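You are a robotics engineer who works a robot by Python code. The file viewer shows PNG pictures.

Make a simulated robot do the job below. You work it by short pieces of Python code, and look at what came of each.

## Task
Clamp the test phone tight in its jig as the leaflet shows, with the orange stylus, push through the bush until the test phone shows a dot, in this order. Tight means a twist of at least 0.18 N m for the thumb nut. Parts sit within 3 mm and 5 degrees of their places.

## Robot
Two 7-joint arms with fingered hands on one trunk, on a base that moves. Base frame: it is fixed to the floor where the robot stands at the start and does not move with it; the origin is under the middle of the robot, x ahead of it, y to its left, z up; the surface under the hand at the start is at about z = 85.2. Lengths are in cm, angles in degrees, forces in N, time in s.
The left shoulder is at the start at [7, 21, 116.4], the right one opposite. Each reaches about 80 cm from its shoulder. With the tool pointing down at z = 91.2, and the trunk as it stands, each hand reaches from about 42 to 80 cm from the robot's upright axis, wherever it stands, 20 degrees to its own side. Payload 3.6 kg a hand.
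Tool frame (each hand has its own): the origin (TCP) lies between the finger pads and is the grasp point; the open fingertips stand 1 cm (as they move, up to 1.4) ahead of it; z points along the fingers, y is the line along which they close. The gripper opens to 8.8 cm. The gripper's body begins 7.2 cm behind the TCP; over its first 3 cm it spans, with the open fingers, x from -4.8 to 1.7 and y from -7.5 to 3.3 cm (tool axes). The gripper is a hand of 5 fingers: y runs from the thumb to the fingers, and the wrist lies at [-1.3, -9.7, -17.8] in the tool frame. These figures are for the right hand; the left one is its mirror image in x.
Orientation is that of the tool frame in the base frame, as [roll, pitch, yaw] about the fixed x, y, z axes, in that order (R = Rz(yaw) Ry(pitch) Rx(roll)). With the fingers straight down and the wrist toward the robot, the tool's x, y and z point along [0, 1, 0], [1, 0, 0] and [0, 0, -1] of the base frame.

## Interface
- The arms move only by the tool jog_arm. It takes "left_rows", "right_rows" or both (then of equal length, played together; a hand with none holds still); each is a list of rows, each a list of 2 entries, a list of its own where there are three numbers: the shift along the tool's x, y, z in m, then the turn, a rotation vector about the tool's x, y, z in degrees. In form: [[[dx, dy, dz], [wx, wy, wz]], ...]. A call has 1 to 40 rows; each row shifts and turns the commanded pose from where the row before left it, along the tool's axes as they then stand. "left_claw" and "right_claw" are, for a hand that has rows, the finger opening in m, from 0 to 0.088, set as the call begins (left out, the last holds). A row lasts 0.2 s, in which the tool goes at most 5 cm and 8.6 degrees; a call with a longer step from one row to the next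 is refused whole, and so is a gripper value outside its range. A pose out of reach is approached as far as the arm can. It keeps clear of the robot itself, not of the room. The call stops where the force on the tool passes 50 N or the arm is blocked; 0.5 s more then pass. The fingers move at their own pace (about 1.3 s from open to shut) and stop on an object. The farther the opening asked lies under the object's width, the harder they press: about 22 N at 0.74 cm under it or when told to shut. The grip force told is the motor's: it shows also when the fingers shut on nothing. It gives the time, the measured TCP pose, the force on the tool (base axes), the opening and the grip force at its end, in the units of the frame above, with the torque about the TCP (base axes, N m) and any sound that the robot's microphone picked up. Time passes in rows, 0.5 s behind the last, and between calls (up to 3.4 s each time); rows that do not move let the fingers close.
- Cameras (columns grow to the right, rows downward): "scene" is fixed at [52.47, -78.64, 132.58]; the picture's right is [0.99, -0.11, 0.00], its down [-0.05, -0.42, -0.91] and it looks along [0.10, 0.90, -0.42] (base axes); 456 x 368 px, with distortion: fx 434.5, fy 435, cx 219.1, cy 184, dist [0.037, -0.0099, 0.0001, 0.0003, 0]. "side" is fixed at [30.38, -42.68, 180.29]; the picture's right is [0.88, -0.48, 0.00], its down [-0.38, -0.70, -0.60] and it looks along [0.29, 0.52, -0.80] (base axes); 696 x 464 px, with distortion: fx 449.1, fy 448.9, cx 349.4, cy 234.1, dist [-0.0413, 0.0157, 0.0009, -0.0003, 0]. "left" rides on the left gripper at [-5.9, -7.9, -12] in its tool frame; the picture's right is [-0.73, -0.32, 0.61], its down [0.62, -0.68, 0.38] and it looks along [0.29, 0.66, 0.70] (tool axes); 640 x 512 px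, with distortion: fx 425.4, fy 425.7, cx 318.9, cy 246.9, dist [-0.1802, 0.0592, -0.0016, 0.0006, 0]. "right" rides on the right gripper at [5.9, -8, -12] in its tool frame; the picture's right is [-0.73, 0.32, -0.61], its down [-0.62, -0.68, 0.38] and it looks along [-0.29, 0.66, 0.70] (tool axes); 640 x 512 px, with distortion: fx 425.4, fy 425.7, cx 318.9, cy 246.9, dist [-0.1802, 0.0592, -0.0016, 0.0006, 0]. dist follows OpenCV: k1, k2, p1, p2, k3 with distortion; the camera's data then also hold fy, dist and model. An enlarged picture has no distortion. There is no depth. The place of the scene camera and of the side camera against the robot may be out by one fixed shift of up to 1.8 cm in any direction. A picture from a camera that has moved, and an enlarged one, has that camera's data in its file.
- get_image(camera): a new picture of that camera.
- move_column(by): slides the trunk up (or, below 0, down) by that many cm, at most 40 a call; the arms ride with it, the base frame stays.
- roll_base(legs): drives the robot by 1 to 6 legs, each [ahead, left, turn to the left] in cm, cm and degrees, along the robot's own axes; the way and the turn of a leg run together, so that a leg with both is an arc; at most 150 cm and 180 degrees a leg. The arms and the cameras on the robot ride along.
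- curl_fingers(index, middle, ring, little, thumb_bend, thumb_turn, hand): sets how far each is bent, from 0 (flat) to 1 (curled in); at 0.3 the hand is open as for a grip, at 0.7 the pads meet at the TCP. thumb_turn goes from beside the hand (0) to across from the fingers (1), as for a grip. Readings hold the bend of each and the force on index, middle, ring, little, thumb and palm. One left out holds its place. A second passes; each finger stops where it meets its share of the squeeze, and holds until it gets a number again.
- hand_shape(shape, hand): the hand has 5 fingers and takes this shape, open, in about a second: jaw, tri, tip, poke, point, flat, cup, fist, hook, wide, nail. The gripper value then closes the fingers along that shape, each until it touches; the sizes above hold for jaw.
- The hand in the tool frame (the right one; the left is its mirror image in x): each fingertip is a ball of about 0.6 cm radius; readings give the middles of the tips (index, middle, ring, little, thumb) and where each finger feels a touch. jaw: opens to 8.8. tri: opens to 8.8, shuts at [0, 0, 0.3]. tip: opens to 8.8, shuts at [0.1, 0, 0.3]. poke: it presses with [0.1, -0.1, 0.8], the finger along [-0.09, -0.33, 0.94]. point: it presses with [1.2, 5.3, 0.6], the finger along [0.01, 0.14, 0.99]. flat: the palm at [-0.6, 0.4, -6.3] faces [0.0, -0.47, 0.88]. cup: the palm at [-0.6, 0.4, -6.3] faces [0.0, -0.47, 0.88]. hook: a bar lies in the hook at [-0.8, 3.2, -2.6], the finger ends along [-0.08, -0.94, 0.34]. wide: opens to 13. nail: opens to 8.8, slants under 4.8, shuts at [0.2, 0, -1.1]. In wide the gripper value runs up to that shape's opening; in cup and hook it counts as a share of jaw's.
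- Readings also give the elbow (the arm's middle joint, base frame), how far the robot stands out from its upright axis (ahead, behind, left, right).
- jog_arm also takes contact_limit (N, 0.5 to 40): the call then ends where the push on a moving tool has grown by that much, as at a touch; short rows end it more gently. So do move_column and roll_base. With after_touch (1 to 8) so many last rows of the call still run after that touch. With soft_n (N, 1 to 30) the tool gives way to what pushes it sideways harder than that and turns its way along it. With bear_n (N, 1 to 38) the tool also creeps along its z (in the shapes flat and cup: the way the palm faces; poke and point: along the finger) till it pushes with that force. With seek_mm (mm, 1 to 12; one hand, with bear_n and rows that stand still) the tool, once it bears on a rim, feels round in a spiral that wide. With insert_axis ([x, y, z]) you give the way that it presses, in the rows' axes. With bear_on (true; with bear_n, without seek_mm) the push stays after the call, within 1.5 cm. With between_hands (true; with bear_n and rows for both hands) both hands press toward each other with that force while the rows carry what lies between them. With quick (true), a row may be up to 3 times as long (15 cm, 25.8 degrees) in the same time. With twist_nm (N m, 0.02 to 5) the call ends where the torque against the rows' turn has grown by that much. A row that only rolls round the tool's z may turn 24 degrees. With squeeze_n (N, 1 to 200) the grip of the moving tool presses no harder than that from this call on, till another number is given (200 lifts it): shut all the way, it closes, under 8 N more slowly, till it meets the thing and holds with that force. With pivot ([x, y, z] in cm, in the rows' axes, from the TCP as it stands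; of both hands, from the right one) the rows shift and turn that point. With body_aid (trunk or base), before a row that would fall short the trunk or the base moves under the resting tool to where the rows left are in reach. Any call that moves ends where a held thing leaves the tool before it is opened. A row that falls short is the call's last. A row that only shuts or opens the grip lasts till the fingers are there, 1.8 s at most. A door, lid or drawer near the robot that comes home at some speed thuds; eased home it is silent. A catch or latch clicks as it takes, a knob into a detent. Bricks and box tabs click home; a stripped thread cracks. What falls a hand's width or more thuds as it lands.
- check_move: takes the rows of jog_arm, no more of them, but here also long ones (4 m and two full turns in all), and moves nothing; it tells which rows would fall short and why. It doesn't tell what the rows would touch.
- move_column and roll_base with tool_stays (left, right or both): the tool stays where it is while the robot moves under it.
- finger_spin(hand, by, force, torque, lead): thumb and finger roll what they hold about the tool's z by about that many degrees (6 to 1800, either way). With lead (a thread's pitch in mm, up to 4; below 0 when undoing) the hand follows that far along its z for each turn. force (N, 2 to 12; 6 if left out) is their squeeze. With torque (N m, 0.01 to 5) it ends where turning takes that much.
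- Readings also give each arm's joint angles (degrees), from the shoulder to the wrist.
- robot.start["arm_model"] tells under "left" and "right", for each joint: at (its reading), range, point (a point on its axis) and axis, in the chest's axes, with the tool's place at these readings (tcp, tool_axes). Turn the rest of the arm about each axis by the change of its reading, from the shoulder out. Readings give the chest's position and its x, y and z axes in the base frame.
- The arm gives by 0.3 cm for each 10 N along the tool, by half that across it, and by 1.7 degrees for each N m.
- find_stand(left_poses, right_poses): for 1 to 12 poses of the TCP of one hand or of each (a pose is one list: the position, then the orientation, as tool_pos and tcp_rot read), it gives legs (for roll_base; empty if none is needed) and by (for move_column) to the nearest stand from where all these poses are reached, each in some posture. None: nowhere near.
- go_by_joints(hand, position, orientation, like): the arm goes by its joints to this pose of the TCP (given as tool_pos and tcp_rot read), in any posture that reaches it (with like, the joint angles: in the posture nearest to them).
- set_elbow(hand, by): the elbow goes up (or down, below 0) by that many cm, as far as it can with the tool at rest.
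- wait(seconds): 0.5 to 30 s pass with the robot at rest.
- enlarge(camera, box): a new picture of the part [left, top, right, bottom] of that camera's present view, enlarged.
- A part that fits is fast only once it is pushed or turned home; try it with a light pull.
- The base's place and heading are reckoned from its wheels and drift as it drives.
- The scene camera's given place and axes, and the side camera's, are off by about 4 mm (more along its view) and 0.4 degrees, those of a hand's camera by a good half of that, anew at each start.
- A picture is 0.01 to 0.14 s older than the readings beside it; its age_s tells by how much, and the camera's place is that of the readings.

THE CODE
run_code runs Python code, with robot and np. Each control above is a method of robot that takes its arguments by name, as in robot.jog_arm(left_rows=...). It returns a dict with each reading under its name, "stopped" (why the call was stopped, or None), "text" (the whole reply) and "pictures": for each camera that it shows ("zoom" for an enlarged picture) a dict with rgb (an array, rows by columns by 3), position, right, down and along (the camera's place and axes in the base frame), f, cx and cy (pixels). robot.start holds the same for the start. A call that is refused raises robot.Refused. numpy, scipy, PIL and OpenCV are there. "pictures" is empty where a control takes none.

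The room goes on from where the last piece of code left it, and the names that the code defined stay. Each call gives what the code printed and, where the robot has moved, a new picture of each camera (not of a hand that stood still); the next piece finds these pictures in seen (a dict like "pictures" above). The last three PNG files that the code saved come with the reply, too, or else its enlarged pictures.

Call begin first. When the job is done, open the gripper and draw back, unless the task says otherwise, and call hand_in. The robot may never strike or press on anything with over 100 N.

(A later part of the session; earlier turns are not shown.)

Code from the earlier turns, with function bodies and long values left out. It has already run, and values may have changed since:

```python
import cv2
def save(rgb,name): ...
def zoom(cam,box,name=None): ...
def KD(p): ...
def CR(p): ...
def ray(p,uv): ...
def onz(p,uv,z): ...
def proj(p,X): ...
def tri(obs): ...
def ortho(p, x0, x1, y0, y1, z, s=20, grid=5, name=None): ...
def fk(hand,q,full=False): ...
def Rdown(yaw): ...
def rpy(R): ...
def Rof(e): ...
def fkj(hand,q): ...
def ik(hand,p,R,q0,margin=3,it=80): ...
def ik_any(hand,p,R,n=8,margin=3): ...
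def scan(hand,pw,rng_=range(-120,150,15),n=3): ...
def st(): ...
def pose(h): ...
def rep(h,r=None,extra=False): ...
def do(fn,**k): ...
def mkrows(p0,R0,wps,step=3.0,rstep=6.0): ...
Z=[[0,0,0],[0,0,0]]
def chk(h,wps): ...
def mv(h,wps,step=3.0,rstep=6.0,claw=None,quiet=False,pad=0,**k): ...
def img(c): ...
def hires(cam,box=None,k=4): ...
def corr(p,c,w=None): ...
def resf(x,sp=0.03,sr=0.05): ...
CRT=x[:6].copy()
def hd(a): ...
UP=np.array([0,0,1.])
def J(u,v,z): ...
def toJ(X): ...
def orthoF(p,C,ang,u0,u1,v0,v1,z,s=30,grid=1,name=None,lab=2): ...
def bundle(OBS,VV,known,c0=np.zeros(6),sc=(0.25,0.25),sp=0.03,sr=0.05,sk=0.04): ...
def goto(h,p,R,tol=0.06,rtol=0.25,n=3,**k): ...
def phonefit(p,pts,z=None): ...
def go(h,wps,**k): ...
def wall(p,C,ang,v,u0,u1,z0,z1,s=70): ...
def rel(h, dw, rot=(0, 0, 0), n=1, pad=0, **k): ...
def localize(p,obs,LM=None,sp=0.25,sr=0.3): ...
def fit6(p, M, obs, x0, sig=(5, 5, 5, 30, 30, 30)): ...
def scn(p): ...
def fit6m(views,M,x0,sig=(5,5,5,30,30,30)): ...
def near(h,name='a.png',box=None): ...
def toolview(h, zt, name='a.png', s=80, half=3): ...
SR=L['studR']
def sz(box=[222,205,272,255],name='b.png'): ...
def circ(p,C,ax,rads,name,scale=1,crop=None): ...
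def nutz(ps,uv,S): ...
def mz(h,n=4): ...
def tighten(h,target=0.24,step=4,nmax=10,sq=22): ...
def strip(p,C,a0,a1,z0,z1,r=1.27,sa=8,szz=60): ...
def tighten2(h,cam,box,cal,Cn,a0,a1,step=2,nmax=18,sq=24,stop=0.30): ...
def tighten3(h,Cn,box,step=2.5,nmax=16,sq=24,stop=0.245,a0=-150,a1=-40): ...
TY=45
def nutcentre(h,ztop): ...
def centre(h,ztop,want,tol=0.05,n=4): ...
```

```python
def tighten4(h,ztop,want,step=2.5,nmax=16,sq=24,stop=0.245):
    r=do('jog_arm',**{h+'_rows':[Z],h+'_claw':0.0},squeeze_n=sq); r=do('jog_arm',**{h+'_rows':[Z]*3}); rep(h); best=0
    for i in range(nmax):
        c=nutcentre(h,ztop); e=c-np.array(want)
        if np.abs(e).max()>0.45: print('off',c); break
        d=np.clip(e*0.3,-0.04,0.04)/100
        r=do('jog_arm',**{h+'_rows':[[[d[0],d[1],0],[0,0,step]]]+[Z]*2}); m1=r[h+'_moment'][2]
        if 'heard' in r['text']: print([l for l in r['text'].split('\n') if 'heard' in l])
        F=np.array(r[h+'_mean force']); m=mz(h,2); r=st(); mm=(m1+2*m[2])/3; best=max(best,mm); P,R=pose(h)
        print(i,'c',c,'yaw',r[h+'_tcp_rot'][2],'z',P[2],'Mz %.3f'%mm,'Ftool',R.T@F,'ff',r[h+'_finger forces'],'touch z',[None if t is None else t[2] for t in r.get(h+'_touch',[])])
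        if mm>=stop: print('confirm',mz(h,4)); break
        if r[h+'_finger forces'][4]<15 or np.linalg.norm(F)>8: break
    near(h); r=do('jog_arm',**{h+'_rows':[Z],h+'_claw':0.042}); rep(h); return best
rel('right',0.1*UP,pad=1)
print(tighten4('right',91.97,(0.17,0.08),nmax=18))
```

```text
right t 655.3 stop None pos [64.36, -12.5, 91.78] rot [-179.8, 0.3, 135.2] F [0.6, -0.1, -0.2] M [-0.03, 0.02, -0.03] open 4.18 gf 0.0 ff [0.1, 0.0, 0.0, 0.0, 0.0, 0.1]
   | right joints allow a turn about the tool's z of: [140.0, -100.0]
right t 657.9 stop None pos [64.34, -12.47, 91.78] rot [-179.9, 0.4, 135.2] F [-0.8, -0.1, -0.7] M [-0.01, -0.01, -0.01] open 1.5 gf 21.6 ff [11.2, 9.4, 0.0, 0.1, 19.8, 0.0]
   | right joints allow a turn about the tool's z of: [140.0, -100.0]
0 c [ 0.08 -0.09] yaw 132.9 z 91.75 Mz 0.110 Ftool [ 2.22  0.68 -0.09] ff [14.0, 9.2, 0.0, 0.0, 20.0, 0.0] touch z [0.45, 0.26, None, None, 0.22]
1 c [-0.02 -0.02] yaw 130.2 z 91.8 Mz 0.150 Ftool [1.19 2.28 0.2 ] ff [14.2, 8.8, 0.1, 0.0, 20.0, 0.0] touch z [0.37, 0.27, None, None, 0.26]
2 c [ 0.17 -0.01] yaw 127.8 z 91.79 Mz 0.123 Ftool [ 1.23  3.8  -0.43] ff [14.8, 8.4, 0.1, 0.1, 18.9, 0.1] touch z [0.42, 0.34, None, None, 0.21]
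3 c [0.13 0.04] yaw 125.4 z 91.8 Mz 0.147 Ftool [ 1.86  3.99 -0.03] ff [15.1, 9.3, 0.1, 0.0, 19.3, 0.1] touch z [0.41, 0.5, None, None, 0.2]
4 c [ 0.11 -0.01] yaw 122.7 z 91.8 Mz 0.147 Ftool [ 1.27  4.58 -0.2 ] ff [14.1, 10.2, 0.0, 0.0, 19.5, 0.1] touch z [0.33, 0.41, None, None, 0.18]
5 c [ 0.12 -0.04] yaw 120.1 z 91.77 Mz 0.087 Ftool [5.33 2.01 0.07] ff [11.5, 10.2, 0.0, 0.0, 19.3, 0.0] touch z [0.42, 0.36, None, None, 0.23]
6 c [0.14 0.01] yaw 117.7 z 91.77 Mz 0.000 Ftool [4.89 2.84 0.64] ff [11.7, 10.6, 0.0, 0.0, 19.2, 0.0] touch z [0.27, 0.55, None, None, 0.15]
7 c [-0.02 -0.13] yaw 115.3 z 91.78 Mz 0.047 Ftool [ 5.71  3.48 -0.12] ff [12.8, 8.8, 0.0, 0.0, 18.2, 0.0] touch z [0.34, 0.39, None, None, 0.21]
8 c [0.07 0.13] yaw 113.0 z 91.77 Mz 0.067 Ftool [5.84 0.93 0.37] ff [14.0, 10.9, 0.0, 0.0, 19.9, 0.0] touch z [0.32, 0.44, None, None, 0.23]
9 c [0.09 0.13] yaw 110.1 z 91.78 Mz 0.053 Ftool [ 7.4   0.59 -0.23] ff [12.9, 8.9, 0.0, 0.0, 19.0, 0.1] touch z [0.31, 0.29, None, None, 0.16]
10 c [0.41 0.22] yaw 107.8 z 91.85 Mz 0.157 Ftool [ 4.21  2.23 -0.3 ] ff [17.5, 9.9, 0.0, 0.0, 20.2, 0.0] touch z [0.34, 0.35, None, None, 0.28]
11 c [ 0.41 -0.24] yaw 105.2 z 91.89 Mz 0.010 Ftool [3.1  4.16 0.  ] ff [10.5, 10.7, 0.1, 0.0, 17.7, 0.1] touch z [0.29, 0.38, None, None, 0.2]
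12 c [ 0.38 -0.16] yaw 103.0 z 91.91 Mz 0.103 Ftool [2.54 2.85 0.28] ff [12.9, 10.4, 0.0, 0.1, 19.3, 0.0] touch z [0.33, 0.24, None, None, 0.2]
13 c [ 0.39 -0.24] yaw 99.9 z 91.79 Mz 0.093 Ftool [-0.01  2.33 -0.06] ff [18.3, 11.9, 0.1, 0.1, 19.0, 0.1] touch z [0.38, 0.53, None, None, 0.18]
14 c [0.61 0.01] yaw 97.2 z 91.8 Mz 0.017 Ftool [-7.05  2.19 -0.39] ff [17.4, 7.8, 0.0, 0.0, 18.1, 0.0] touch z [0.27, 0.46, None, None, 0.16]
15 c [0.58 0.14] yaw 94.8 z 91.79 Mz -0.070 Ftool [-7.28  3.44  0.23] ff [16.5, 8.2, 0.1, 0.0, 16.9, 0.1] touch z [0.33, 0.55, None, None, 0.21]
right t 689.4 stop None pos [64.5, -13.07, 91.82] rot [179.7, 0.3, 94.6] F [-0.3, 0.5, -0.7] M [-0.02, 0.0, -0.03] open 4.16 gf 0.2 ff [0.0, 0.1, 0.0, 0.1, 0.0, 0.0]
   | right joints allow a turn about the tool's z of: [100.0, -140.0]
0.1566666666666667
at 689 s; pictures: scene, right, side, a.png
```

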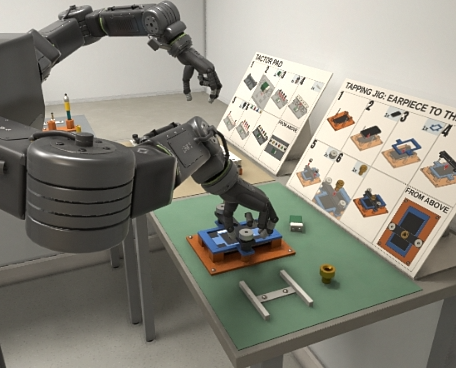

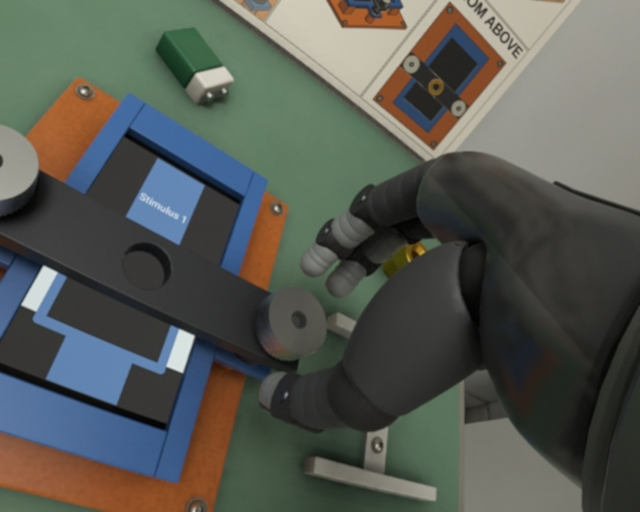

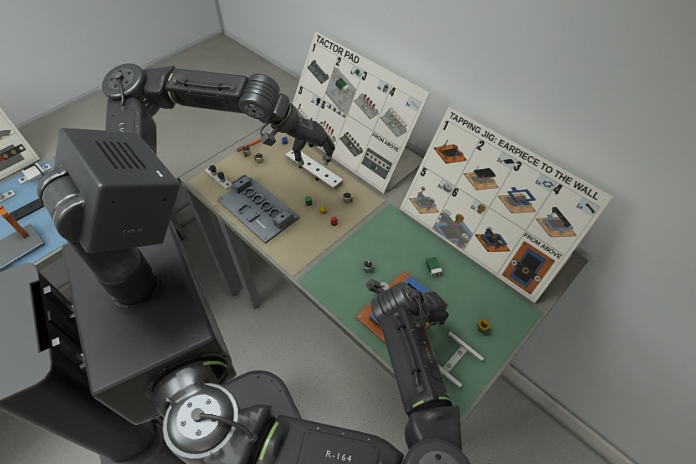

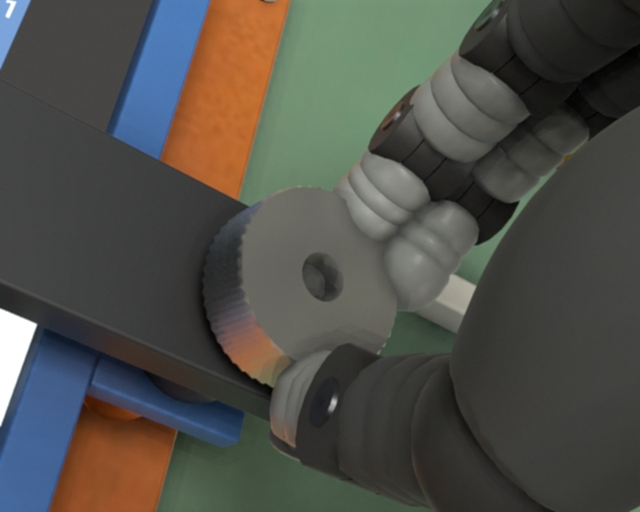

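```python
def setup(h,xy,yaw,z,ztop,want):
    p,R=pose(h)
    if p[2]<93: rel(h,(93.8-p[2])*UP,n=3,contact_limit=4)
    go(h,[([xy[0],xy[1],93.8],Rdown(yaw))],quiet=True)
    goto(h,[xy[0],xy[1],z],Rdown(yaw),step=0.5,n=1,contact_limit=3)
    centre(h,ztop,want)
def fast(h,ztop,tw=0.24,rate=3,n=12,sq=24):
    r=do('jog_arm',**{h+'_rows':[Z],h+'_claw':0.0},squeeze_n=sq); rep(h)
    r=do('jog_arm',**{h+'_rows':[[[0,0,0],[0,0,rate]]]*n},twist_nm=tw); rep(h,extra=True); print(r.get(h+'_touch'),'c',nutcentre(h,ztop))
    for i in range(4): r=do('wait',seconds=0.5); print(r[h+'_moment'],r[h+'_contact_force'])
    near(h); r=do('jog_arm',**{h+'_rows':[Z],h+'_claw':0.042})
setup('right',(64.36,-12.58),45,91.6,91.97,(0.15,0.05))
fast('right',91.97)
```

```text
right t 690.6 stop None pos [64.3, -12.7, 93.88] rot [179.7, 0.4, 95.1] F [0.7, -0.1, -0.1] M [-0.01, -0.01, 0.03] open 4.16 gf 0.0 ff [0.1, 0.1, 0.0, 0.1, 0.0, 0.0]
   | right joints allow a turn about the tool's z of: [100.0, -130.0]
right t 694.5 stop None pos [64.37, -12.51, 91.68] rot [-180.0, -0.1, 134.9] F [-0.8, 0.8, -0.2] M [-0.03, -0.04, -0.02] open 4.16 gf 0.1 ff [0.0, 0.0, 0.0, 0.0, 0.0, 0.0]
   | right joints allow a turn about the tool's z of: [140.0, -100.0]
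   err [0.01 0.07 0.08] [ 0.07  0.07 -0.1 ]
nut in tool [-0.02  0.02] pos [ 64.37 -12.51  91.68]
nut in tool [ 0.22 -0.14] pos [ 64.47 -12.58  91.53]
nut in tool [0.21 0.18] pos [ 64.29 -12.77  91.64]
nut in tool [ 0.18 -0.11] pos [ 64.42 -12.61  91.67]
right t 698.1 stop None pos [64.35, -12.57, 91.52] rot [180.0, 0.0, 134.9] F [0.8, 0.4, 0.0] M [-0.03, -0.01, 0.07] open 1.65 gf 17.7 ff [8.5, 6.9, 0.0, 0.0, 14.7, 0.0]
   | right joints allow a turn about the tool's z of: [150.0, -100.0]
right t 702.3 stop None pos [64.18, -12.4, 91.57] rot [179.8, -0.2, 99.5] F [0.7, 5.0, 0.5] M [0.03, -0.04, 0.2] open 1.56 gf 22.2 ff [14.3, 11.9, 0.0, 0.0, 20.9, 0.1]
   | right joints allow a turn about the tool's z of: [110.0, -130.0]
   q [84.3, 48.0, -97.2, 118.1, 45.6, -66.2, 72.0] elbow [42.62, -41.64, 114.05] tips [[0.68, 1.17, 0.36], [-0.71, 1.52, 0.29], [-2.15, -0.4, -5.51], [-3.17, -0.47, -6.02], [-0.22, -1.67, 0.17]]
[[0.58, 1.0, 0.3], [-0.58, 1.25, 0.34], None, None, [-0.18, -1.35, 0.21]] c [-0.28  0.13]
[0.05, -0.04, 0.2] [0.2, 5.2, 1.4]
[0.04, 0.01, 0.21] [0.7, 2.8, 0.9]
[-0.06, -0.03, 0.03] [9.7, 8.6, 0.2]
[0.04, -0.01, 0.1] [12.4, 5.5, 1.1]
at 707 s; pictures: scene, right, side, a.png
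```

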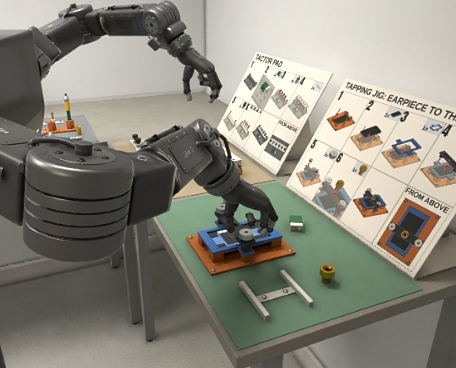

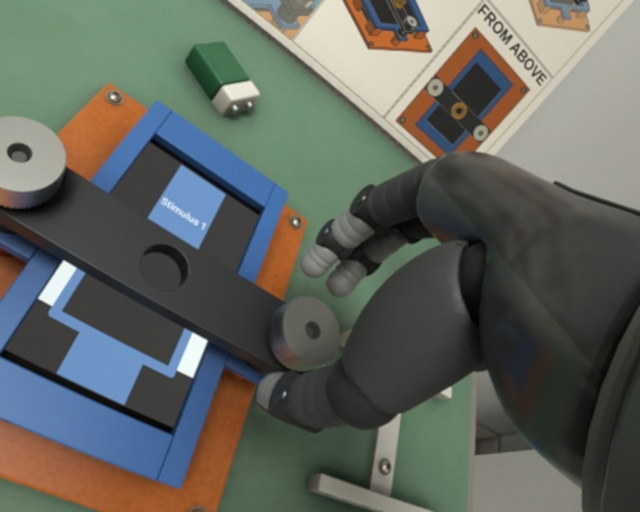

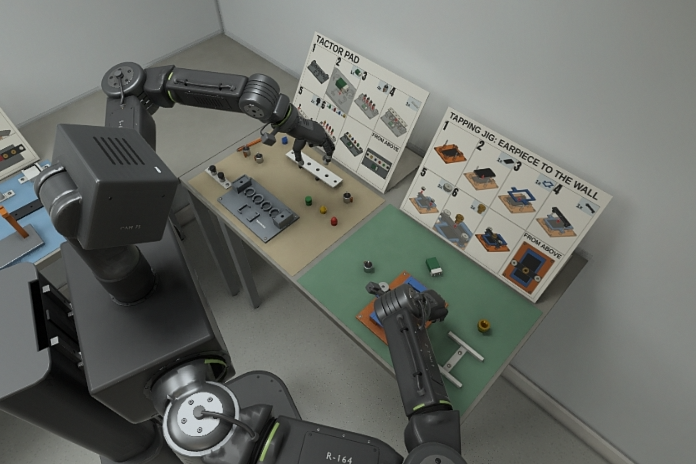

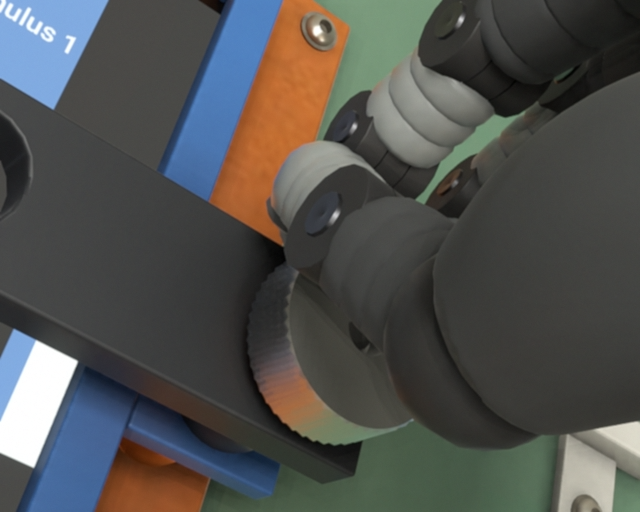

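```python
def fast(h,ztop,tw=0.25,rate=3,n=10,sq=24):
    m0=mz(h,2)
    r=do('jog_arm',**{h+'_rows':[Z],h+'_claw':0.0},squeeze_n=sq); r=do('jog_arm',**{h+'_rows':[Z]}); print('shut M',r[h+'_moment'],'F',r[h+'_contact_force'],r[h+'_finger forces'])
    r=do('jog_arm',**{h+'_rows':[[[0,0,0],[0,0,rate]]]*n},twist_nm=tw); rep(h); print(r.get(h+'_touch'),'c',nutcentre(h,ztop)); near(h)
    ms=[r[h+'_moment'][2]]
    for i in range(2):
        r=do('wait',seconds=0.5); ms.append(r[h+'_moment'][2]); print(r[h+'_moment'],r[h+'_contact_force'],r[h+'_finger forces'])
    r=do('jog_arm',**{h+'_rows':[Z],h+'_claw':0.042})
    if 'heard' in r['text']: print([l for l in r['text'].split('\n') if 'heard' in l])
    return ms
setup('right',(64.36,-12.58),35,91.5,91.97,(0.25,0.05))
print(fast('right',91.97))
```

```text
right t 708.5 stop None pos [64.44, -12.67, 93.85] rot [179.9, 0.3, 99.1] F [0.0, -0.1, 0.1] M [-0.01, 0.01, 0.01] open 4.26 gf 0.1 ff [0.0, 0.0, 0.0, 0.0, 0.1, 0.0]
   | right joints allow a turn about the tool's z of: [110.0, -130.0]
right t 712.1 stop None pos [64.29, -12.77, 91.4] rot [-179.8, 0.0, 125.0] F [-0.1, 0.1, 0.0] M [0.0, 0.01, -0.02] open 4.26 gf 0.0 ff [0.0, 0.1, 0.0, 0.1, 0.0, 0.0]
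   | right joints allow a turn about the tool's z of: [130.0, -110.0]
   err [-0.07 -0.19 -0.1 ] [-0.11  0.16  0.  ]
nut in tool [0.28 0.07] pos [ 64.29 -12.77  91.4 ]
shut M [-0.17, 0.07, -0.04] F [14.2, -9.2, 2.7] [32.2, 0.0, 0.1, 0.0, 54.8, 0.0]
right t 717.7 stop stopped in row 8 (right hand): the held thing left the tool; the commanded pose is now the measured one pos [64.94, -12.85, 91.43] rot [179.9, 0.7, 107.2] F [9.2, -0.7, -1.7] M [-0.06, -0.09, -0.03] open 0.0 gf 21.8 ff [30.2, 0.1, 0.0, 0.1, 0.0, 0.1]
   | right joints allow a turn about the tool's z of: [120.0, -120.0]
   | stopped in row 8 (right hand): the held thing left the tool; the commanded pose is now the measured one
[[0.56, 0.23, 0.02], None, None, None, None] c [ 0.66 -0.53]
[-0.09, -0.03, 0.06] [8.2, -1.1, -2.1] [30.1, 0.0, 0.1, 0.0, 0.0, 0.1]
[-0.1, -0.06, 0.02] [9.2, -0.2, -1.2] [30.0, 0.0, 0.0, 0.0, 0.0, 0.1]
[-0.03, 0.06, 0.02]
at 721 s; pictures: scene, right, side, a.png
```

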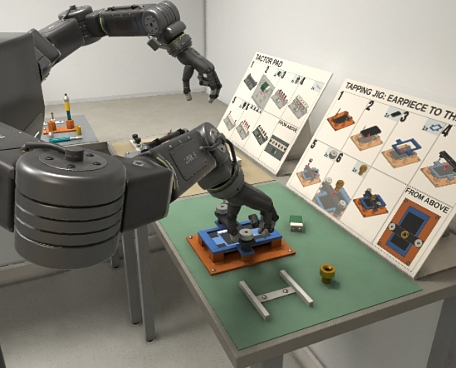

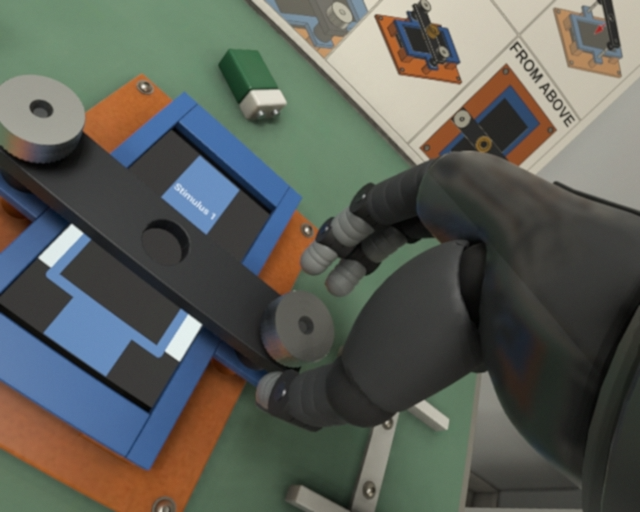

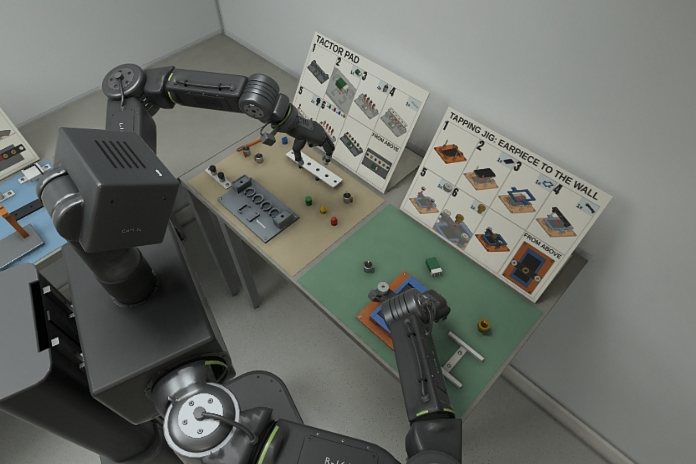

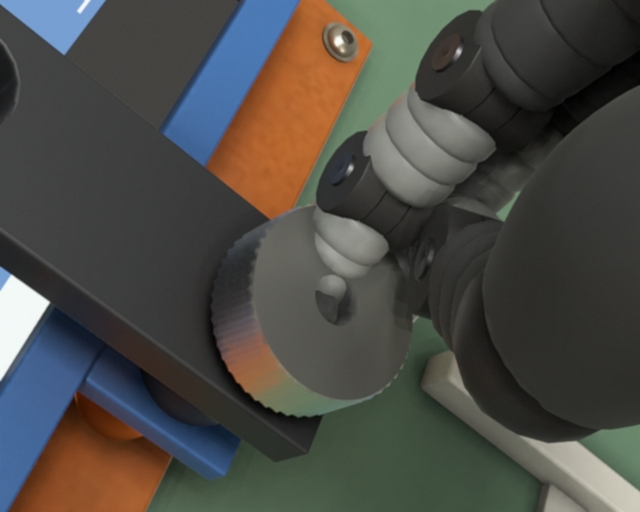

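```python
rel('right',5*UP,n=6,contact_limit=5)
go('right',[([70,-30,104],Rdown(55))])
for a in (0,-10,-20):
    print(a); chk('left',[([62,5,102],Rdown(-25)),([64.2,-12.6,97],Rdown(a)),([64.2,-12.6,91.7],Rdown(a)),([64.2,-12.6,91.7],Rdown(a-40))])
```

```text
right t 723.6 stop None pos [64.55, -12.71, 96.45] rot [179.9, 0.7, 107.2] F [0.7, -0.1, 0.8] M [-0.02, 0.0, 0.03] open 4.29 gf 0.1 ff [0.1, 0.0, 0.1, 0.0, 0.0, 0.0]
   | right joints allow a turn about the tool's z of: [110.0, -120.0]
right t 725.6 stop None pos [70.07, -30.2, 103.72] rot [179.8, -0.4, 145.3] F [-0.5, 0.2, 0.7] M [-0.02, -0.04, 0.0] open 4.29 gf 0.1 ff [0.1, 0.1, 0.0, 0.1, 0.0, 0.0]
   | right joints allow a turn about the tool's z of: [130.0, -20.0]
   err [ 0.07 -0.2  -0.28] [0.39 0.21 0.3 ]
0
every row is in reach
left fingertips at the last pose, as now bent (base frame): [[65.9, -14.9, 91.4], [66.8, -13.8, 91.4], [65.2, -10.6, 96.3], [65.7, -9.9, 96.9], [62.2, -10.8, 91.4]]
-10
every row is in reach
left fingertips at the last pose, as now bent (base frame): [[65.5, -15.1, 91.4], [66.6, -14.2, 91.4], [65.5, -10.8, 96.3], [66.2, -10.1, 96.9], [62.5, -10.5, 91.4]]
-20
every row is in reach
left fingertips at the last pose, as now bent (base frame): [[65.0, -15.3, 91.4], [66.3, -14.6, 91.4], [65.8, -11.0, 96.3], [66.5, -10.5, 96.9], [62.9, -10.2, 91.4]]
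at 726 s; pictures: scene, right, side
```

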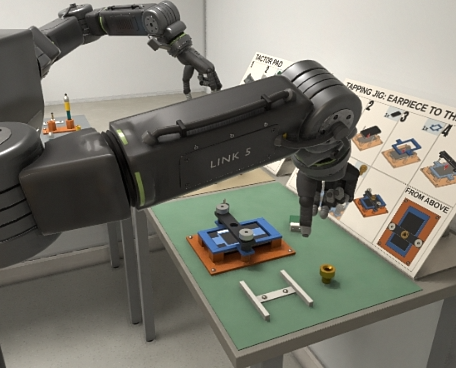

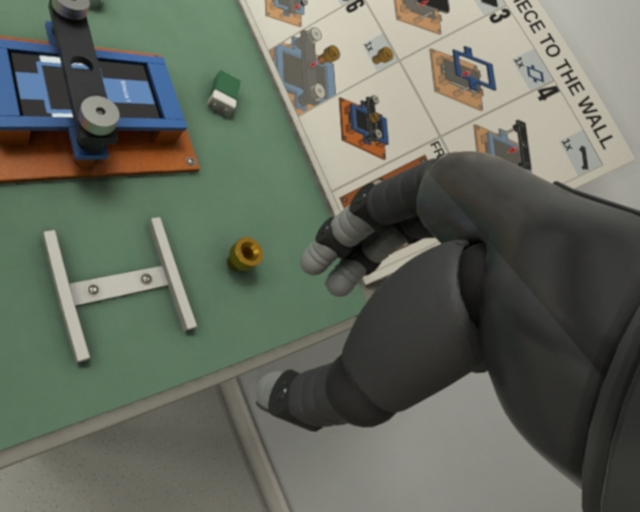

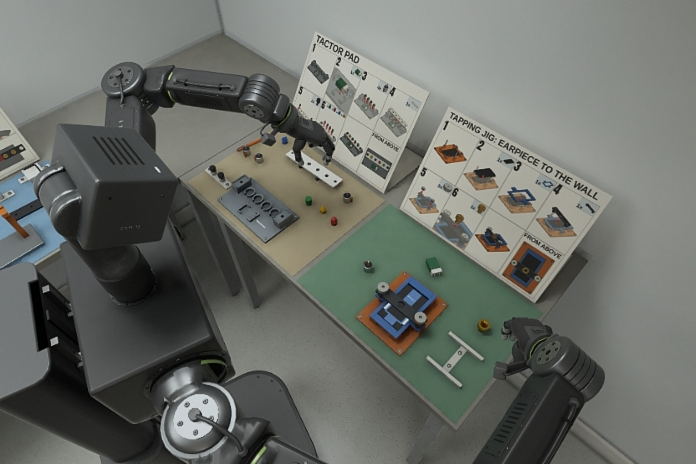

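```python
go('left',[([62,5,102],Rdown(-25)),([64.2,-12.6,97],Rdown(0))])
setup('left',(64.2,-12.6),0,91.68,91.97,(0.05,0.08)); rep('left',extra=True)
toolview('left',pose('left')[0][2]-91.97); ps=sz([212,200,288,261])
pp=corr(img('right'),CRT); c=proj(pp,[SR[0],SR[1],91.5])[0]; BOXR=[int(c[0]-53),int(max(0,c[1]-42)),int(c[0]+53),int(max(0,c[1]-42))+85]; print(BOXR)
pr=corr(zoom('right',BOXR,'c.png'),CRT)
```

```text
left t 729.2 stop None pos [64.26, -12.76, 97.09] rot [-179.9, -0.2, 90.0] F [-0.6, 0.4, -0.2] M [-0.01, -0.02, 0.01] open 4.31 gf 0.1 ff [0.1, 0.1, 0.0, 0.0, 0.0, 0.0]
   | left joints allow a turn about the tool's z of: [130.0, -30.0]
   err [ 0.06 -0.16  0.09] [0.2 0.1 0. ]
left t 732.9 stop None pos [64.17, -12.66, 91.85] rot [-179.8, 0.3, 90.5] F [-0.6, -0.4, 1.0] M [-0.02, -0.01, -0.05] open 4.31 gf 0.2 ff [0.1, 0.0, 0.0, 0.0, 0.0, 0.0]
   | left joints allow a turn about the tool's z of: [130.0, -40.0]
   err [-0.03 -0.06  0.17] [-0.3  0.2  0.5]
nut in tool [0.03 0.08] pos [ 64.17 -12.66  91.85]
left t 732.9 stop None pos [64.17, -12.66, 91.85] rot [-179.8, 0.3, 90.5] F [-0.6, -0.4, 1.0] M [-0.02, -0.01, -0.05] open 4.31 gf 0.2 ff [0.1, 0.0, 0.0, 0.0, 0.0, 0.0]
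   | left joints allow a turn about the tool's z of: [130.0, -40.0]
   q [88.7, -2.0, -101.1, 86.4, 51.7, -80.1, 96.0] elbow [50.49, 17.2, 115.13] tips [[-0.66, 2.74, 0.28], [0.68, 2.69, 0.3], [2.11, -0.61, -4.59], [2.97, -0.61, -5.17], [0.05, -2.82, 0.25]]
[47, 71, 153, 156]
at 733 s; pictures: scene, left, side, a.png, b.png, c.png
```

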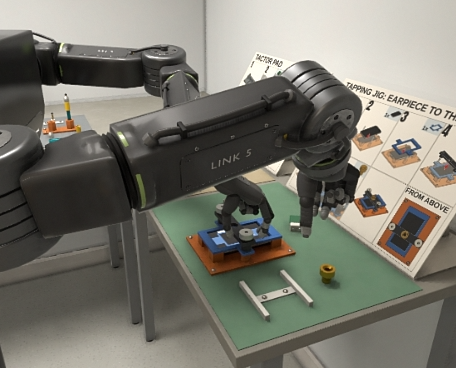

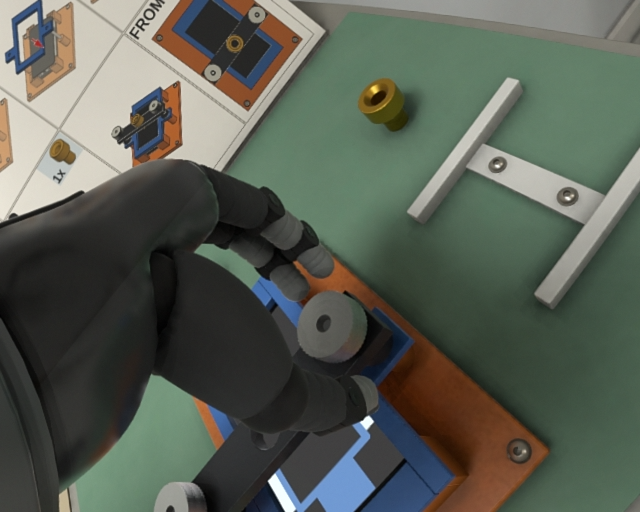

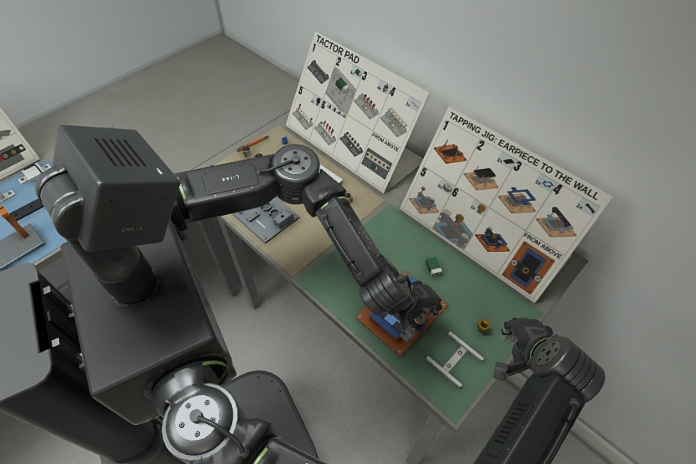

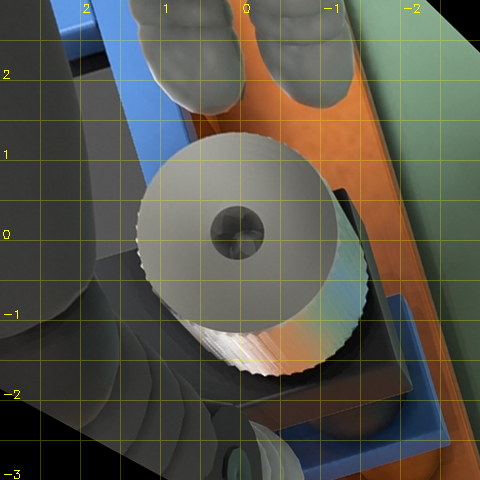

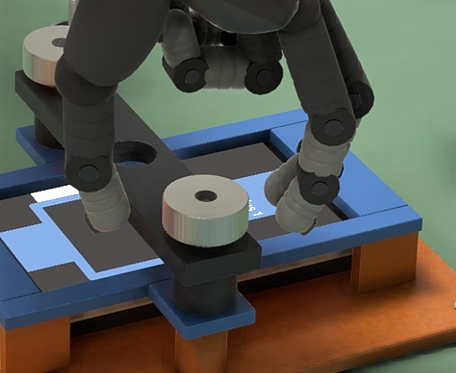

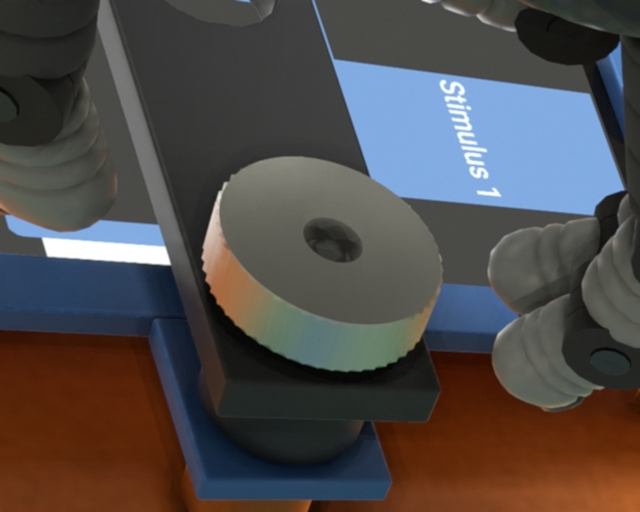

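```python
rel('left',-0.17*UP,pad=1); print(nutcentre('left',91.97))
def tighten5(h,ztop,step=2,nmax=16,sq=24,stop=0.24):
    r=do('jog_arm',**{h+'_rows':[Z],h+'_claw':0.0},squeeze_n=sq); r=do('jog_arm',**{h+'_rows':[Z]*3}); rep(h)
    F=np.array(r[h+'_mean force']); best=0
    for i in range(nmax):
        if np.linalg.norm(F)>8 or st()[h+'_finger forces'][4]<15: break
        P,R=pose(h); d=R.T@F*0.004; d[2]=0; d=np.clip(d,-0.02,0.02)/100
        r=do('jog_arm',**{h+'_rows':[[d.tolist(),[0,0,step]]]+[Z]*2}); m1=r[h+'_moment'][2]
        if 'heard' in r['text']: print([l for l in r['text'].split('\n') if 'heard' in l])
        F=np.array(r[h+'_mean force']); m=mz(h,1); r=st(); mm=(m1+m[2])/2; best=max(best,mm)
        print(i,'c',nutcentre(h,ztop),'yaw',r[h+'_tcp_rot'][2],'z',r[h+'_tool_pos'][2],'Mz %.3f'%mm,'Ft',R.T@F,'ff',r[h+'_finger forces'],'touch z',[None if t is None else t[2] for t in r.get(h+'_touch',[])])
        if mm>=stop:
            m=mz(h,3); print('confirm',m)
            if m[2]>=stop-0.01: break
    near(h); r=do('jog_arm',**{h+'_rows':[Z],h+'_claw':0.042}); rep(h); return best
print(tighten5('left',91.97))
```

```text
left t 733.4 stop None pos [64.15, -12.54, 91.76] rot [-179.8, 0.2, 90.5] F [-0.1, -0.4, -0.4] M [-0.03, 0.0, -0.01] open 4.31 gf 0.1 ff [0.1, 0.0, 0.1, 0.0, 0.1, 0.1]
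   | left joints allow a turn about the tool's z of: [130.0, -40.0]
[-0.18 -0.11]
left t 735.8 stop None pos [64.22, -12.67, 91.67] rot [-180.0, 0.3, 90.6] F [1.3, 1.5, -0.1] M [0.02, -0.05, 0.08] open 1.49 gf 22.0 ff [11.8, 12.3, 0.0, 0.0, 21.0, 0.0]
   | left joints allow a turn about the tool's z of: [130.0, -40.0]
0 c [-0.12 -0.09] yaw 88.6 z 91.67 Mz 0.130 Ft [1.75 1.73 0.16] ff [12.4, 12.4, 0.1, 0.1, 21.3, 0.0] touch z [0.34, 0.3, None, None, 0.21]
1 c [-0.01 -0.06] yaw 86.6 z 91.67 Mz 0.100 Ft [1.38 0.62 0.2 ] ff [10.9, 13.0, 0.0, 0.0, 21.5, 0.1] touch z [0.35, 0.26, None, None, 0.2]
2 c [ 0.03 -0.02] yaw 84.5 z 91.62 Mz 0.045 Ft [-1.08  1.84  0.08] ff [13.6, 13.2, 0.0, 0.1, 21.0, 0.0] touch z [0.37, 0.3, None, None, 0.22]
3 c [ 0.08 -0.03] yaw 82.6 z 91.62 Mz 0.125 Ft [-4.06  1.28  0.22] ff [10.3, 12.7, 0.1, 0.1, 21.6, 0.0] touch z [0.35, 0.27, None, None, 0.18]
4 c [-0.01  0.08] yaw 80.7 z 91.48 Mz 0.160 Ft [-3.86  2.23 -0.37] ff [11.5, 13.4, 0.1, 0.1, 20.4, 0.0] touch z [0.35, 0.38, None, None, 0.22]
5 c [ 0.01 -0.12] yaw 78.4 z 91.61 Mz 0.115 Ft [-3.24  1.54  0.03] ff [13.9, 13.4, 0.0, 0.1, 21.0, 0.0] touch z [0.28, 0.39, None, None, 0.2]
6 c [ 0.28 -0.31] yaw 76.2 z 91.62 Mz 0.095 Ft [-5.22  2.28 -0.21] ff [15.9, 14.2, 0.0, 0.0, 21.1, 0.1] touch z [0.28, 0.42, None, None, 0.17]
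7 c [ 0.24 -0.02] yaw 74.4 z 91.65 Mz 0.120 Ft [-5.53  2.13  0.65] ff [10.9, 13.8, 0.0, 0.0, 21.9, 0.1] touch z [0.25, 0.35, None, None, 0.15]
8 c [ 0.17 -0.16] yaw 72.6 z 91.65 Mz 0.150 Ft [-5.37  1.6   0.06] ff [10.8, 13.7, 0.0, 0.0, 22.0, 0.1] touch z [0.35, 0.4, None, None, 0.17]
9 c [ 0.17 -0.24] yaw 70.5 z 91.65 Mz 0.165 Ft [-3.33  0.6  -0.12] ff [10.3, 13.7, 0.1, 0.0, 22.2, 0.0] touch z [0.27, 0.33, None, None, 0.27]
10 c [ 0.23 -0.08] yaw 68.5 z 91.65 Mz 0.125 Ft [-4.95 -0.2  -0.06] ff [10.0, 13.5, 0.0, 0.1, 22.3, 0.0] touch z [0.32, 0.3, None, None, 0.18]
11 c [ 0.26 -0.22] yaw 66.6 z 91.65 Mz 0.155 Ft [-3.52  0.83  0.28] ff [9.7, 13.8, 0.1, 0.0, 22.5, 0.0] touch z [0.27, 0.36, None, None, 0.17]
12 c [ 0.32 -0.08] yaw 64.5 z 91.64 Mz 0.175 Ft [-4.83  1.75 -0.34] ff [10.1, 13.9, 0.1, 0.1, 22.5, 0.0] touch z [0.3, 0.35, None, None, 0.26]
13 c [ 0.33 -0.08] yaw 62.7 z 91.6 Mz 0.185 Ft [-4.36 -0.59 -0.1 ] ff [8.9, 12.9, 0.1, 0.1, 23.4, 0.0] touch z [0.31, 0.28, None, None, 0.17]
14 c [ 0.12 -0.04] yaw 60.6 z 91.55 Mz 0.150 Ft [-3.57 -1.4  -0.03] ff [11.7, 11.9, 0.0, 0.0, 21.6, 0.1] touch z [0.23, 0.31, None, None, 0.16]
15 c [ 0.26 -0.07] yaw 58.5 z 91.57 Mz 0.065 Ft [-1.54 -0.89  0.15] ff [12.0, 11.7, 0.0, 0.0, 21.1, 0.0] touch z [0.31, 0.37, None, None, 0.22]
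left t 758.8 stop None pos [64.16, -12.75, 91.57] rot [179.8, 0.1, 58.5] F [0.0, 0.5, 0.3] M [-0.01, 0.04, -0.04] open 4.21 gf 0.2 ff [0.0, 0.0, 0.0, 0.1, 0.1, 0.0]
   | left joints allow a turn about the tool's z of: [100.0, -70.0]
0.185
at 759 s; pictures: scene, left, side, a.png
```

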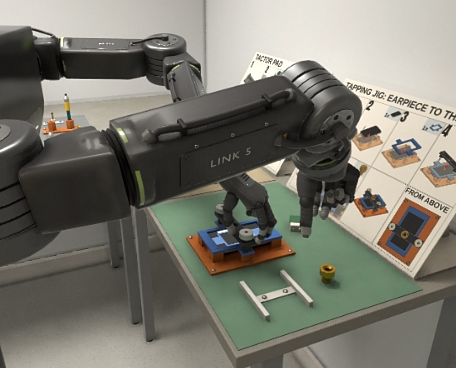

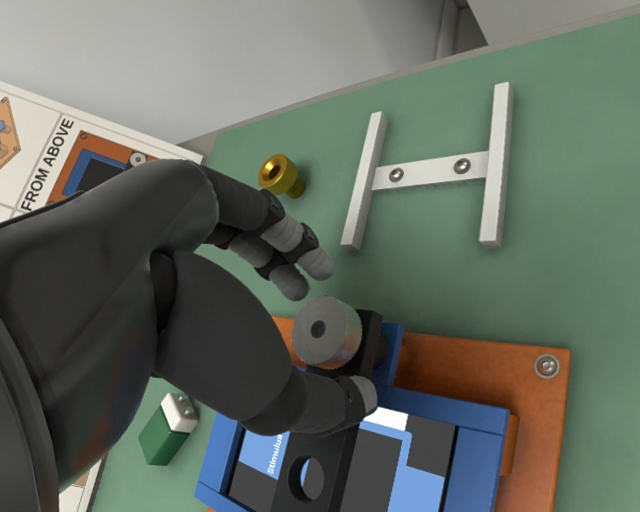

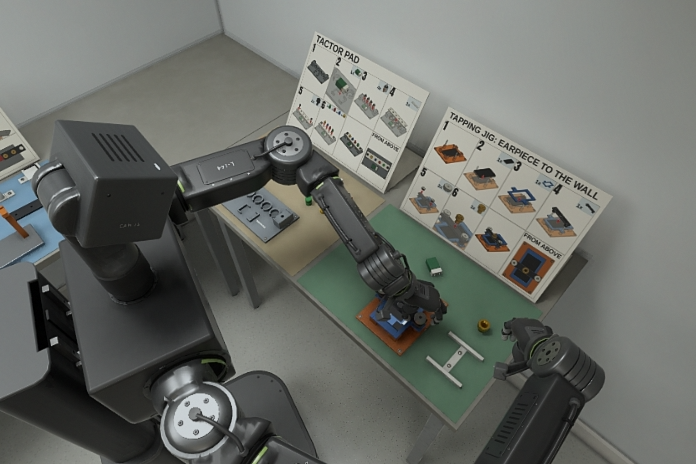

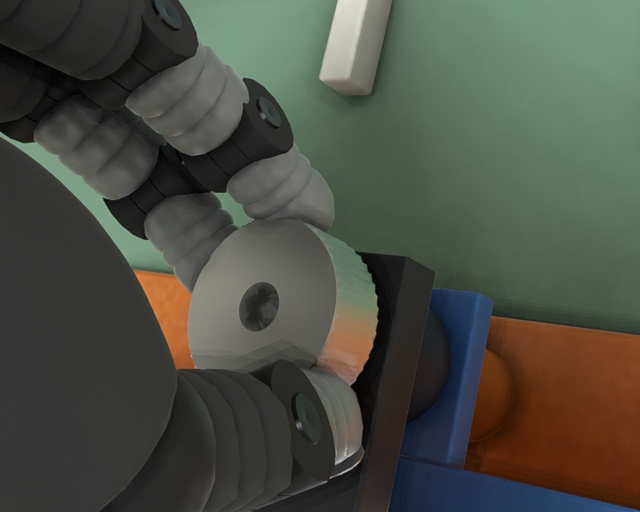

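```python
def fast(h,ztop,tw=0.24,rate=5,n=8,sq=24):
    m0=mz(h,2)
    r=do('jog_arm',**{h+'_rows':[Z],h+'_claw':0.0},squeeze_n=sq); print('shut M',r[h+'_moment'],'F',r[h+'_contact_force'],r[h+'_finger forces']); mshut=r[h+'_moment'][2]
    ms=[]
    if np.linalg.norm(r[h+'_contact_force'])<7 and r[h+'_finger forces'][1]>3:
        r=do('jog_arm',**{h+'_rows':[[[0,0,0],[0,0,rate]]]*n},twist_nm=float(np.clip(tw-mshut,0.18,0.3))); rep(h); print(r.get(h+'_touch'),'c',nutcentre(h,ztop)); near(h)
        ms=[r[h+'_moment'][2]]
        for i in range(2):
            r=do('wait',seconds=0.5); ms.append(r[h+'_moment'][2]); print(r[h+'_moment'],r[h+'_contact_force'],r[h+'_finger forces'])
    r=do('jog_arm',**{h+'_rows':[Z],h+'_claw':0.042})
    if 'heard' in r['text']: print([l for l in r['text'].split('\n') if 'heard' in l])
    return ms
setup('left',(64.18,-12.62),0,91.62,91.97,(-0.03,0.0))
print(fast('left',91.97))
```

```text
left t 760.2 stop None pos [64.13, -12.89, 93.86] rot [179.8, 0.1, 58.5] F [0.1, 1.3, 0.4] M [0.06, 0.0, 0.01] open 4.21 gf 0.0 ff [0.0, 0.1, 0.0, 0.1, 0.0, 0.0]
   | left joints allow a turn about the tool's z of: [100.0, -70.0]
left t 764.2 stop None pos [64.23, -12.48, 91.6] rot [179.8, -0.1, 90.0] F [0.8, 0.5, 0.7] M [-0.01, 0.01, -0.01] open 4.21 gf 0.1 ff [0.0, 0.1, 0.0, 0.0, 0.1, 0.0]
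   | left joints allow a turn about the tool's z of: [130.0, -40.0]
   err [ 0.05  0.14 -0.02] [ 0.1 -0.2 -0. ]
nut in tool [-0.16 -0.02] pos [ 64.23 -12.48  91.6 ]
nut in tool [ 0.01 -0.04] pos [ 64.24 -12.68  91.63]
shut M [-0.01, -0.01, 0.0] F [2.4, 0.6, 0.0] [12.3, 13.7, 0.0, 0.0, 19.3, 0.1]
left t 770.9 stop None pos [64.26, -12.72, 91.63] rot [179.5, 0.0, 50.5] F [-1.8, -0.3, 0.1] M [0.0, -0.01, 0.23] open 1.52 gf 22.4 ff [10.5, 13.9, 0.1, 0.0, 23.0, 0.1]
   | left joints allow a turn about the tool's z of: [90.0, -80.0]
[[-0.64, 1.12, 0.43], [0.87, 1.15, 0.26], None, None, [0.12, -1.33, 0.19]] c [ 0.02 -0.28]
[-0.01, -0.02, 0.22] [-0.7, -1.4, 0.7] [10.5, 13.7, 0.1, 0.0, 23.1, 0.0]
[-0.05, -0.05, 0.25] [-2.4, -0.8, -0.2] [10.5, 13.8, 0.0, 0.0, 23.4, 0.0]
[0.23, 0.22, 0.25]
at 774 s; pictures: scene, left, side, a.png
```

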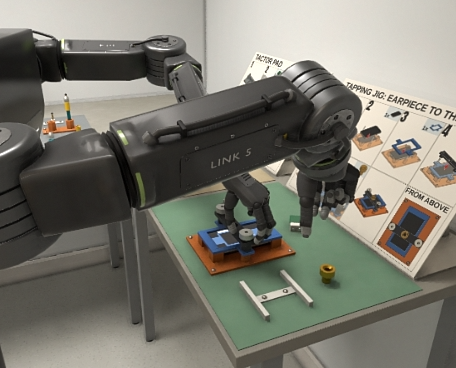

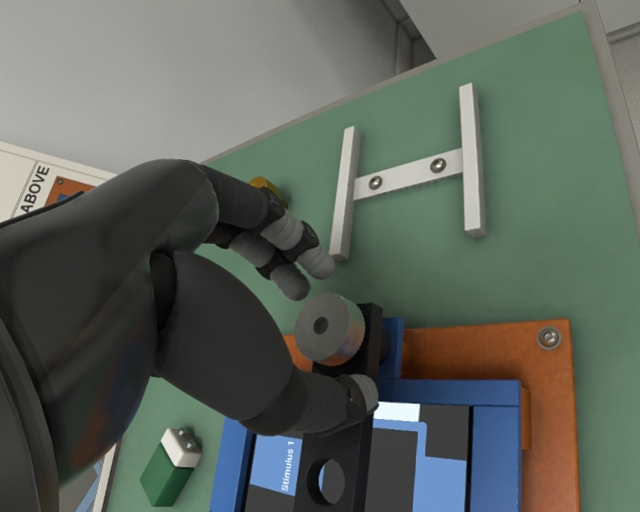

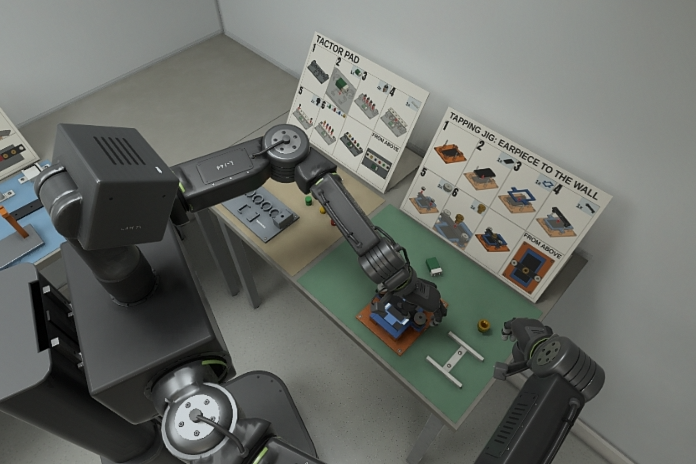

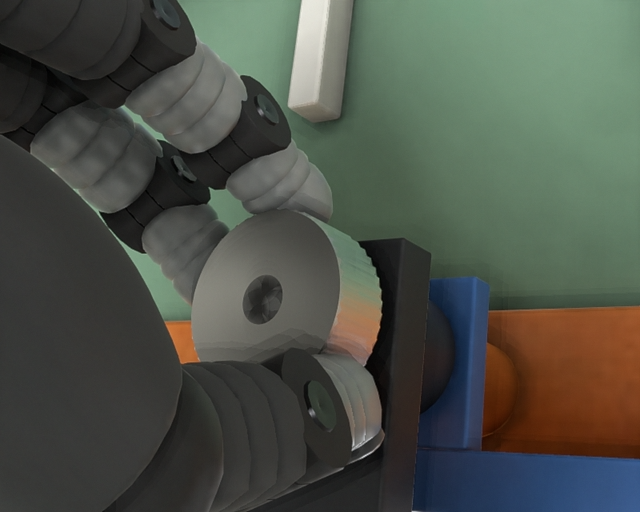

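```python
rel('left',4*UP,n=5,contact_limit=4)
go('left',[([60.95,-2.35,96],Rdown(5))])
setup('left',(60.95,-2.35),5,91.62,92.0,(-0.03,0.0))
print(fast('left',92.0,tw=0.22,n=7))
```

```text
left t 775.9 stop None pos [64.38, -12.69, 95.53] rot [179.7, 0.1, 50.0] F [0.1, 0.3, 0.0] M [-0.02, 0.01, 0.0] open 4.18 gf 0.1 ff [0.1, 0.0, 0.0, 0.0, 0.0, 0.0]
   | left joints allow a turn about the tool's z of: [90.0, -70.0]
left t 778.2 stop None pos [60.9, -2.31, 96.06] rot [179.6, 0.0, 94.7] F [-0.1, 0.3, 0.1] M [0.01, 0.01, -0.02] open 4.18 gf 0.0 ff [0.0, 0.1, 0.1, 0.0, 0.1, 0.0]
   | left joints allow a turn about the tool's z of: [60.0, -70.0]
   err [-0.05  0.04  0.06] [ 0.03 -0.4  -0.3 ]
left t 780.9 stop None pos [61.01, -2.24, 91.53] rot [179.8, -0.2, 95.2] F [0.3, -0.4, 0.0] M [-0.02, 0.03, -0.01] open 4.18 gf 0.1 ff [0.1, 0.1, 0.1, 0.0, 0.0, 0.0]
   | left joints allow a turn about the tool's z of: [60.0, -70.0]
   err [ 0.06  0.11 -0.09] [ 0.22 -0.18  0.2 ]
nut in tool [-0.21  0.07] pos [61.01 -2.24 91.53]
nut in tool [0.02 0.06] pos [61.01 -2.51 91.43]
nut in tool [0.03 0.06] pos [61.02 -2.51 91.45]
nut in tool [-0.08 -0.23] pos [61.17 -2.31 91.59]
shut M [0.01, 0.0, -0.01] F [0.8, -0.2, -0.4] [6.8, 8.4, 0.0, 0.1, 13.4, 0.0]
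left t 787.4 stop stopped in row 7 (left hand): the torque grew by the amount asked; the commanded pose is now the measured one pos [61.38, -2.08, 91.56] rot [179.8, -0.3, 64.7] F [-1.1, 4.4, 0.5] M [-0.01, -0.01, 0.24] open 1.57 gf 22.4 ff [9.5, 19.0, 0.0, 0.1, 25.2, 0.1]
   | left joints allow a turn about the tool's z of: [30.0, -100.0]
   | stopped in row 7 (left hand): the torque grew by the amount asked; the commanded pose is now the measured one
[[-0.64, 1.13, 0.28], [0.49, 0.93, 0.28], None, None, [-0.44, -1.33, 0.12]] c [-0.36 -0.31]
[0.03, 0.01, 0.32] [-0.8, 3.6, 0.1] [9.5, 19.7, 0.0, 0.1, 26.0, 0.1]
[0.02, -0.05, 0.09] [14.0, 2.4, 0.3] [7.7, 11.4, 0.0, 0.0, 0.0, 0.0]
[0.24, 0.32, 0.09]
at 791 s; pictures: scene, left, side, a.png
```

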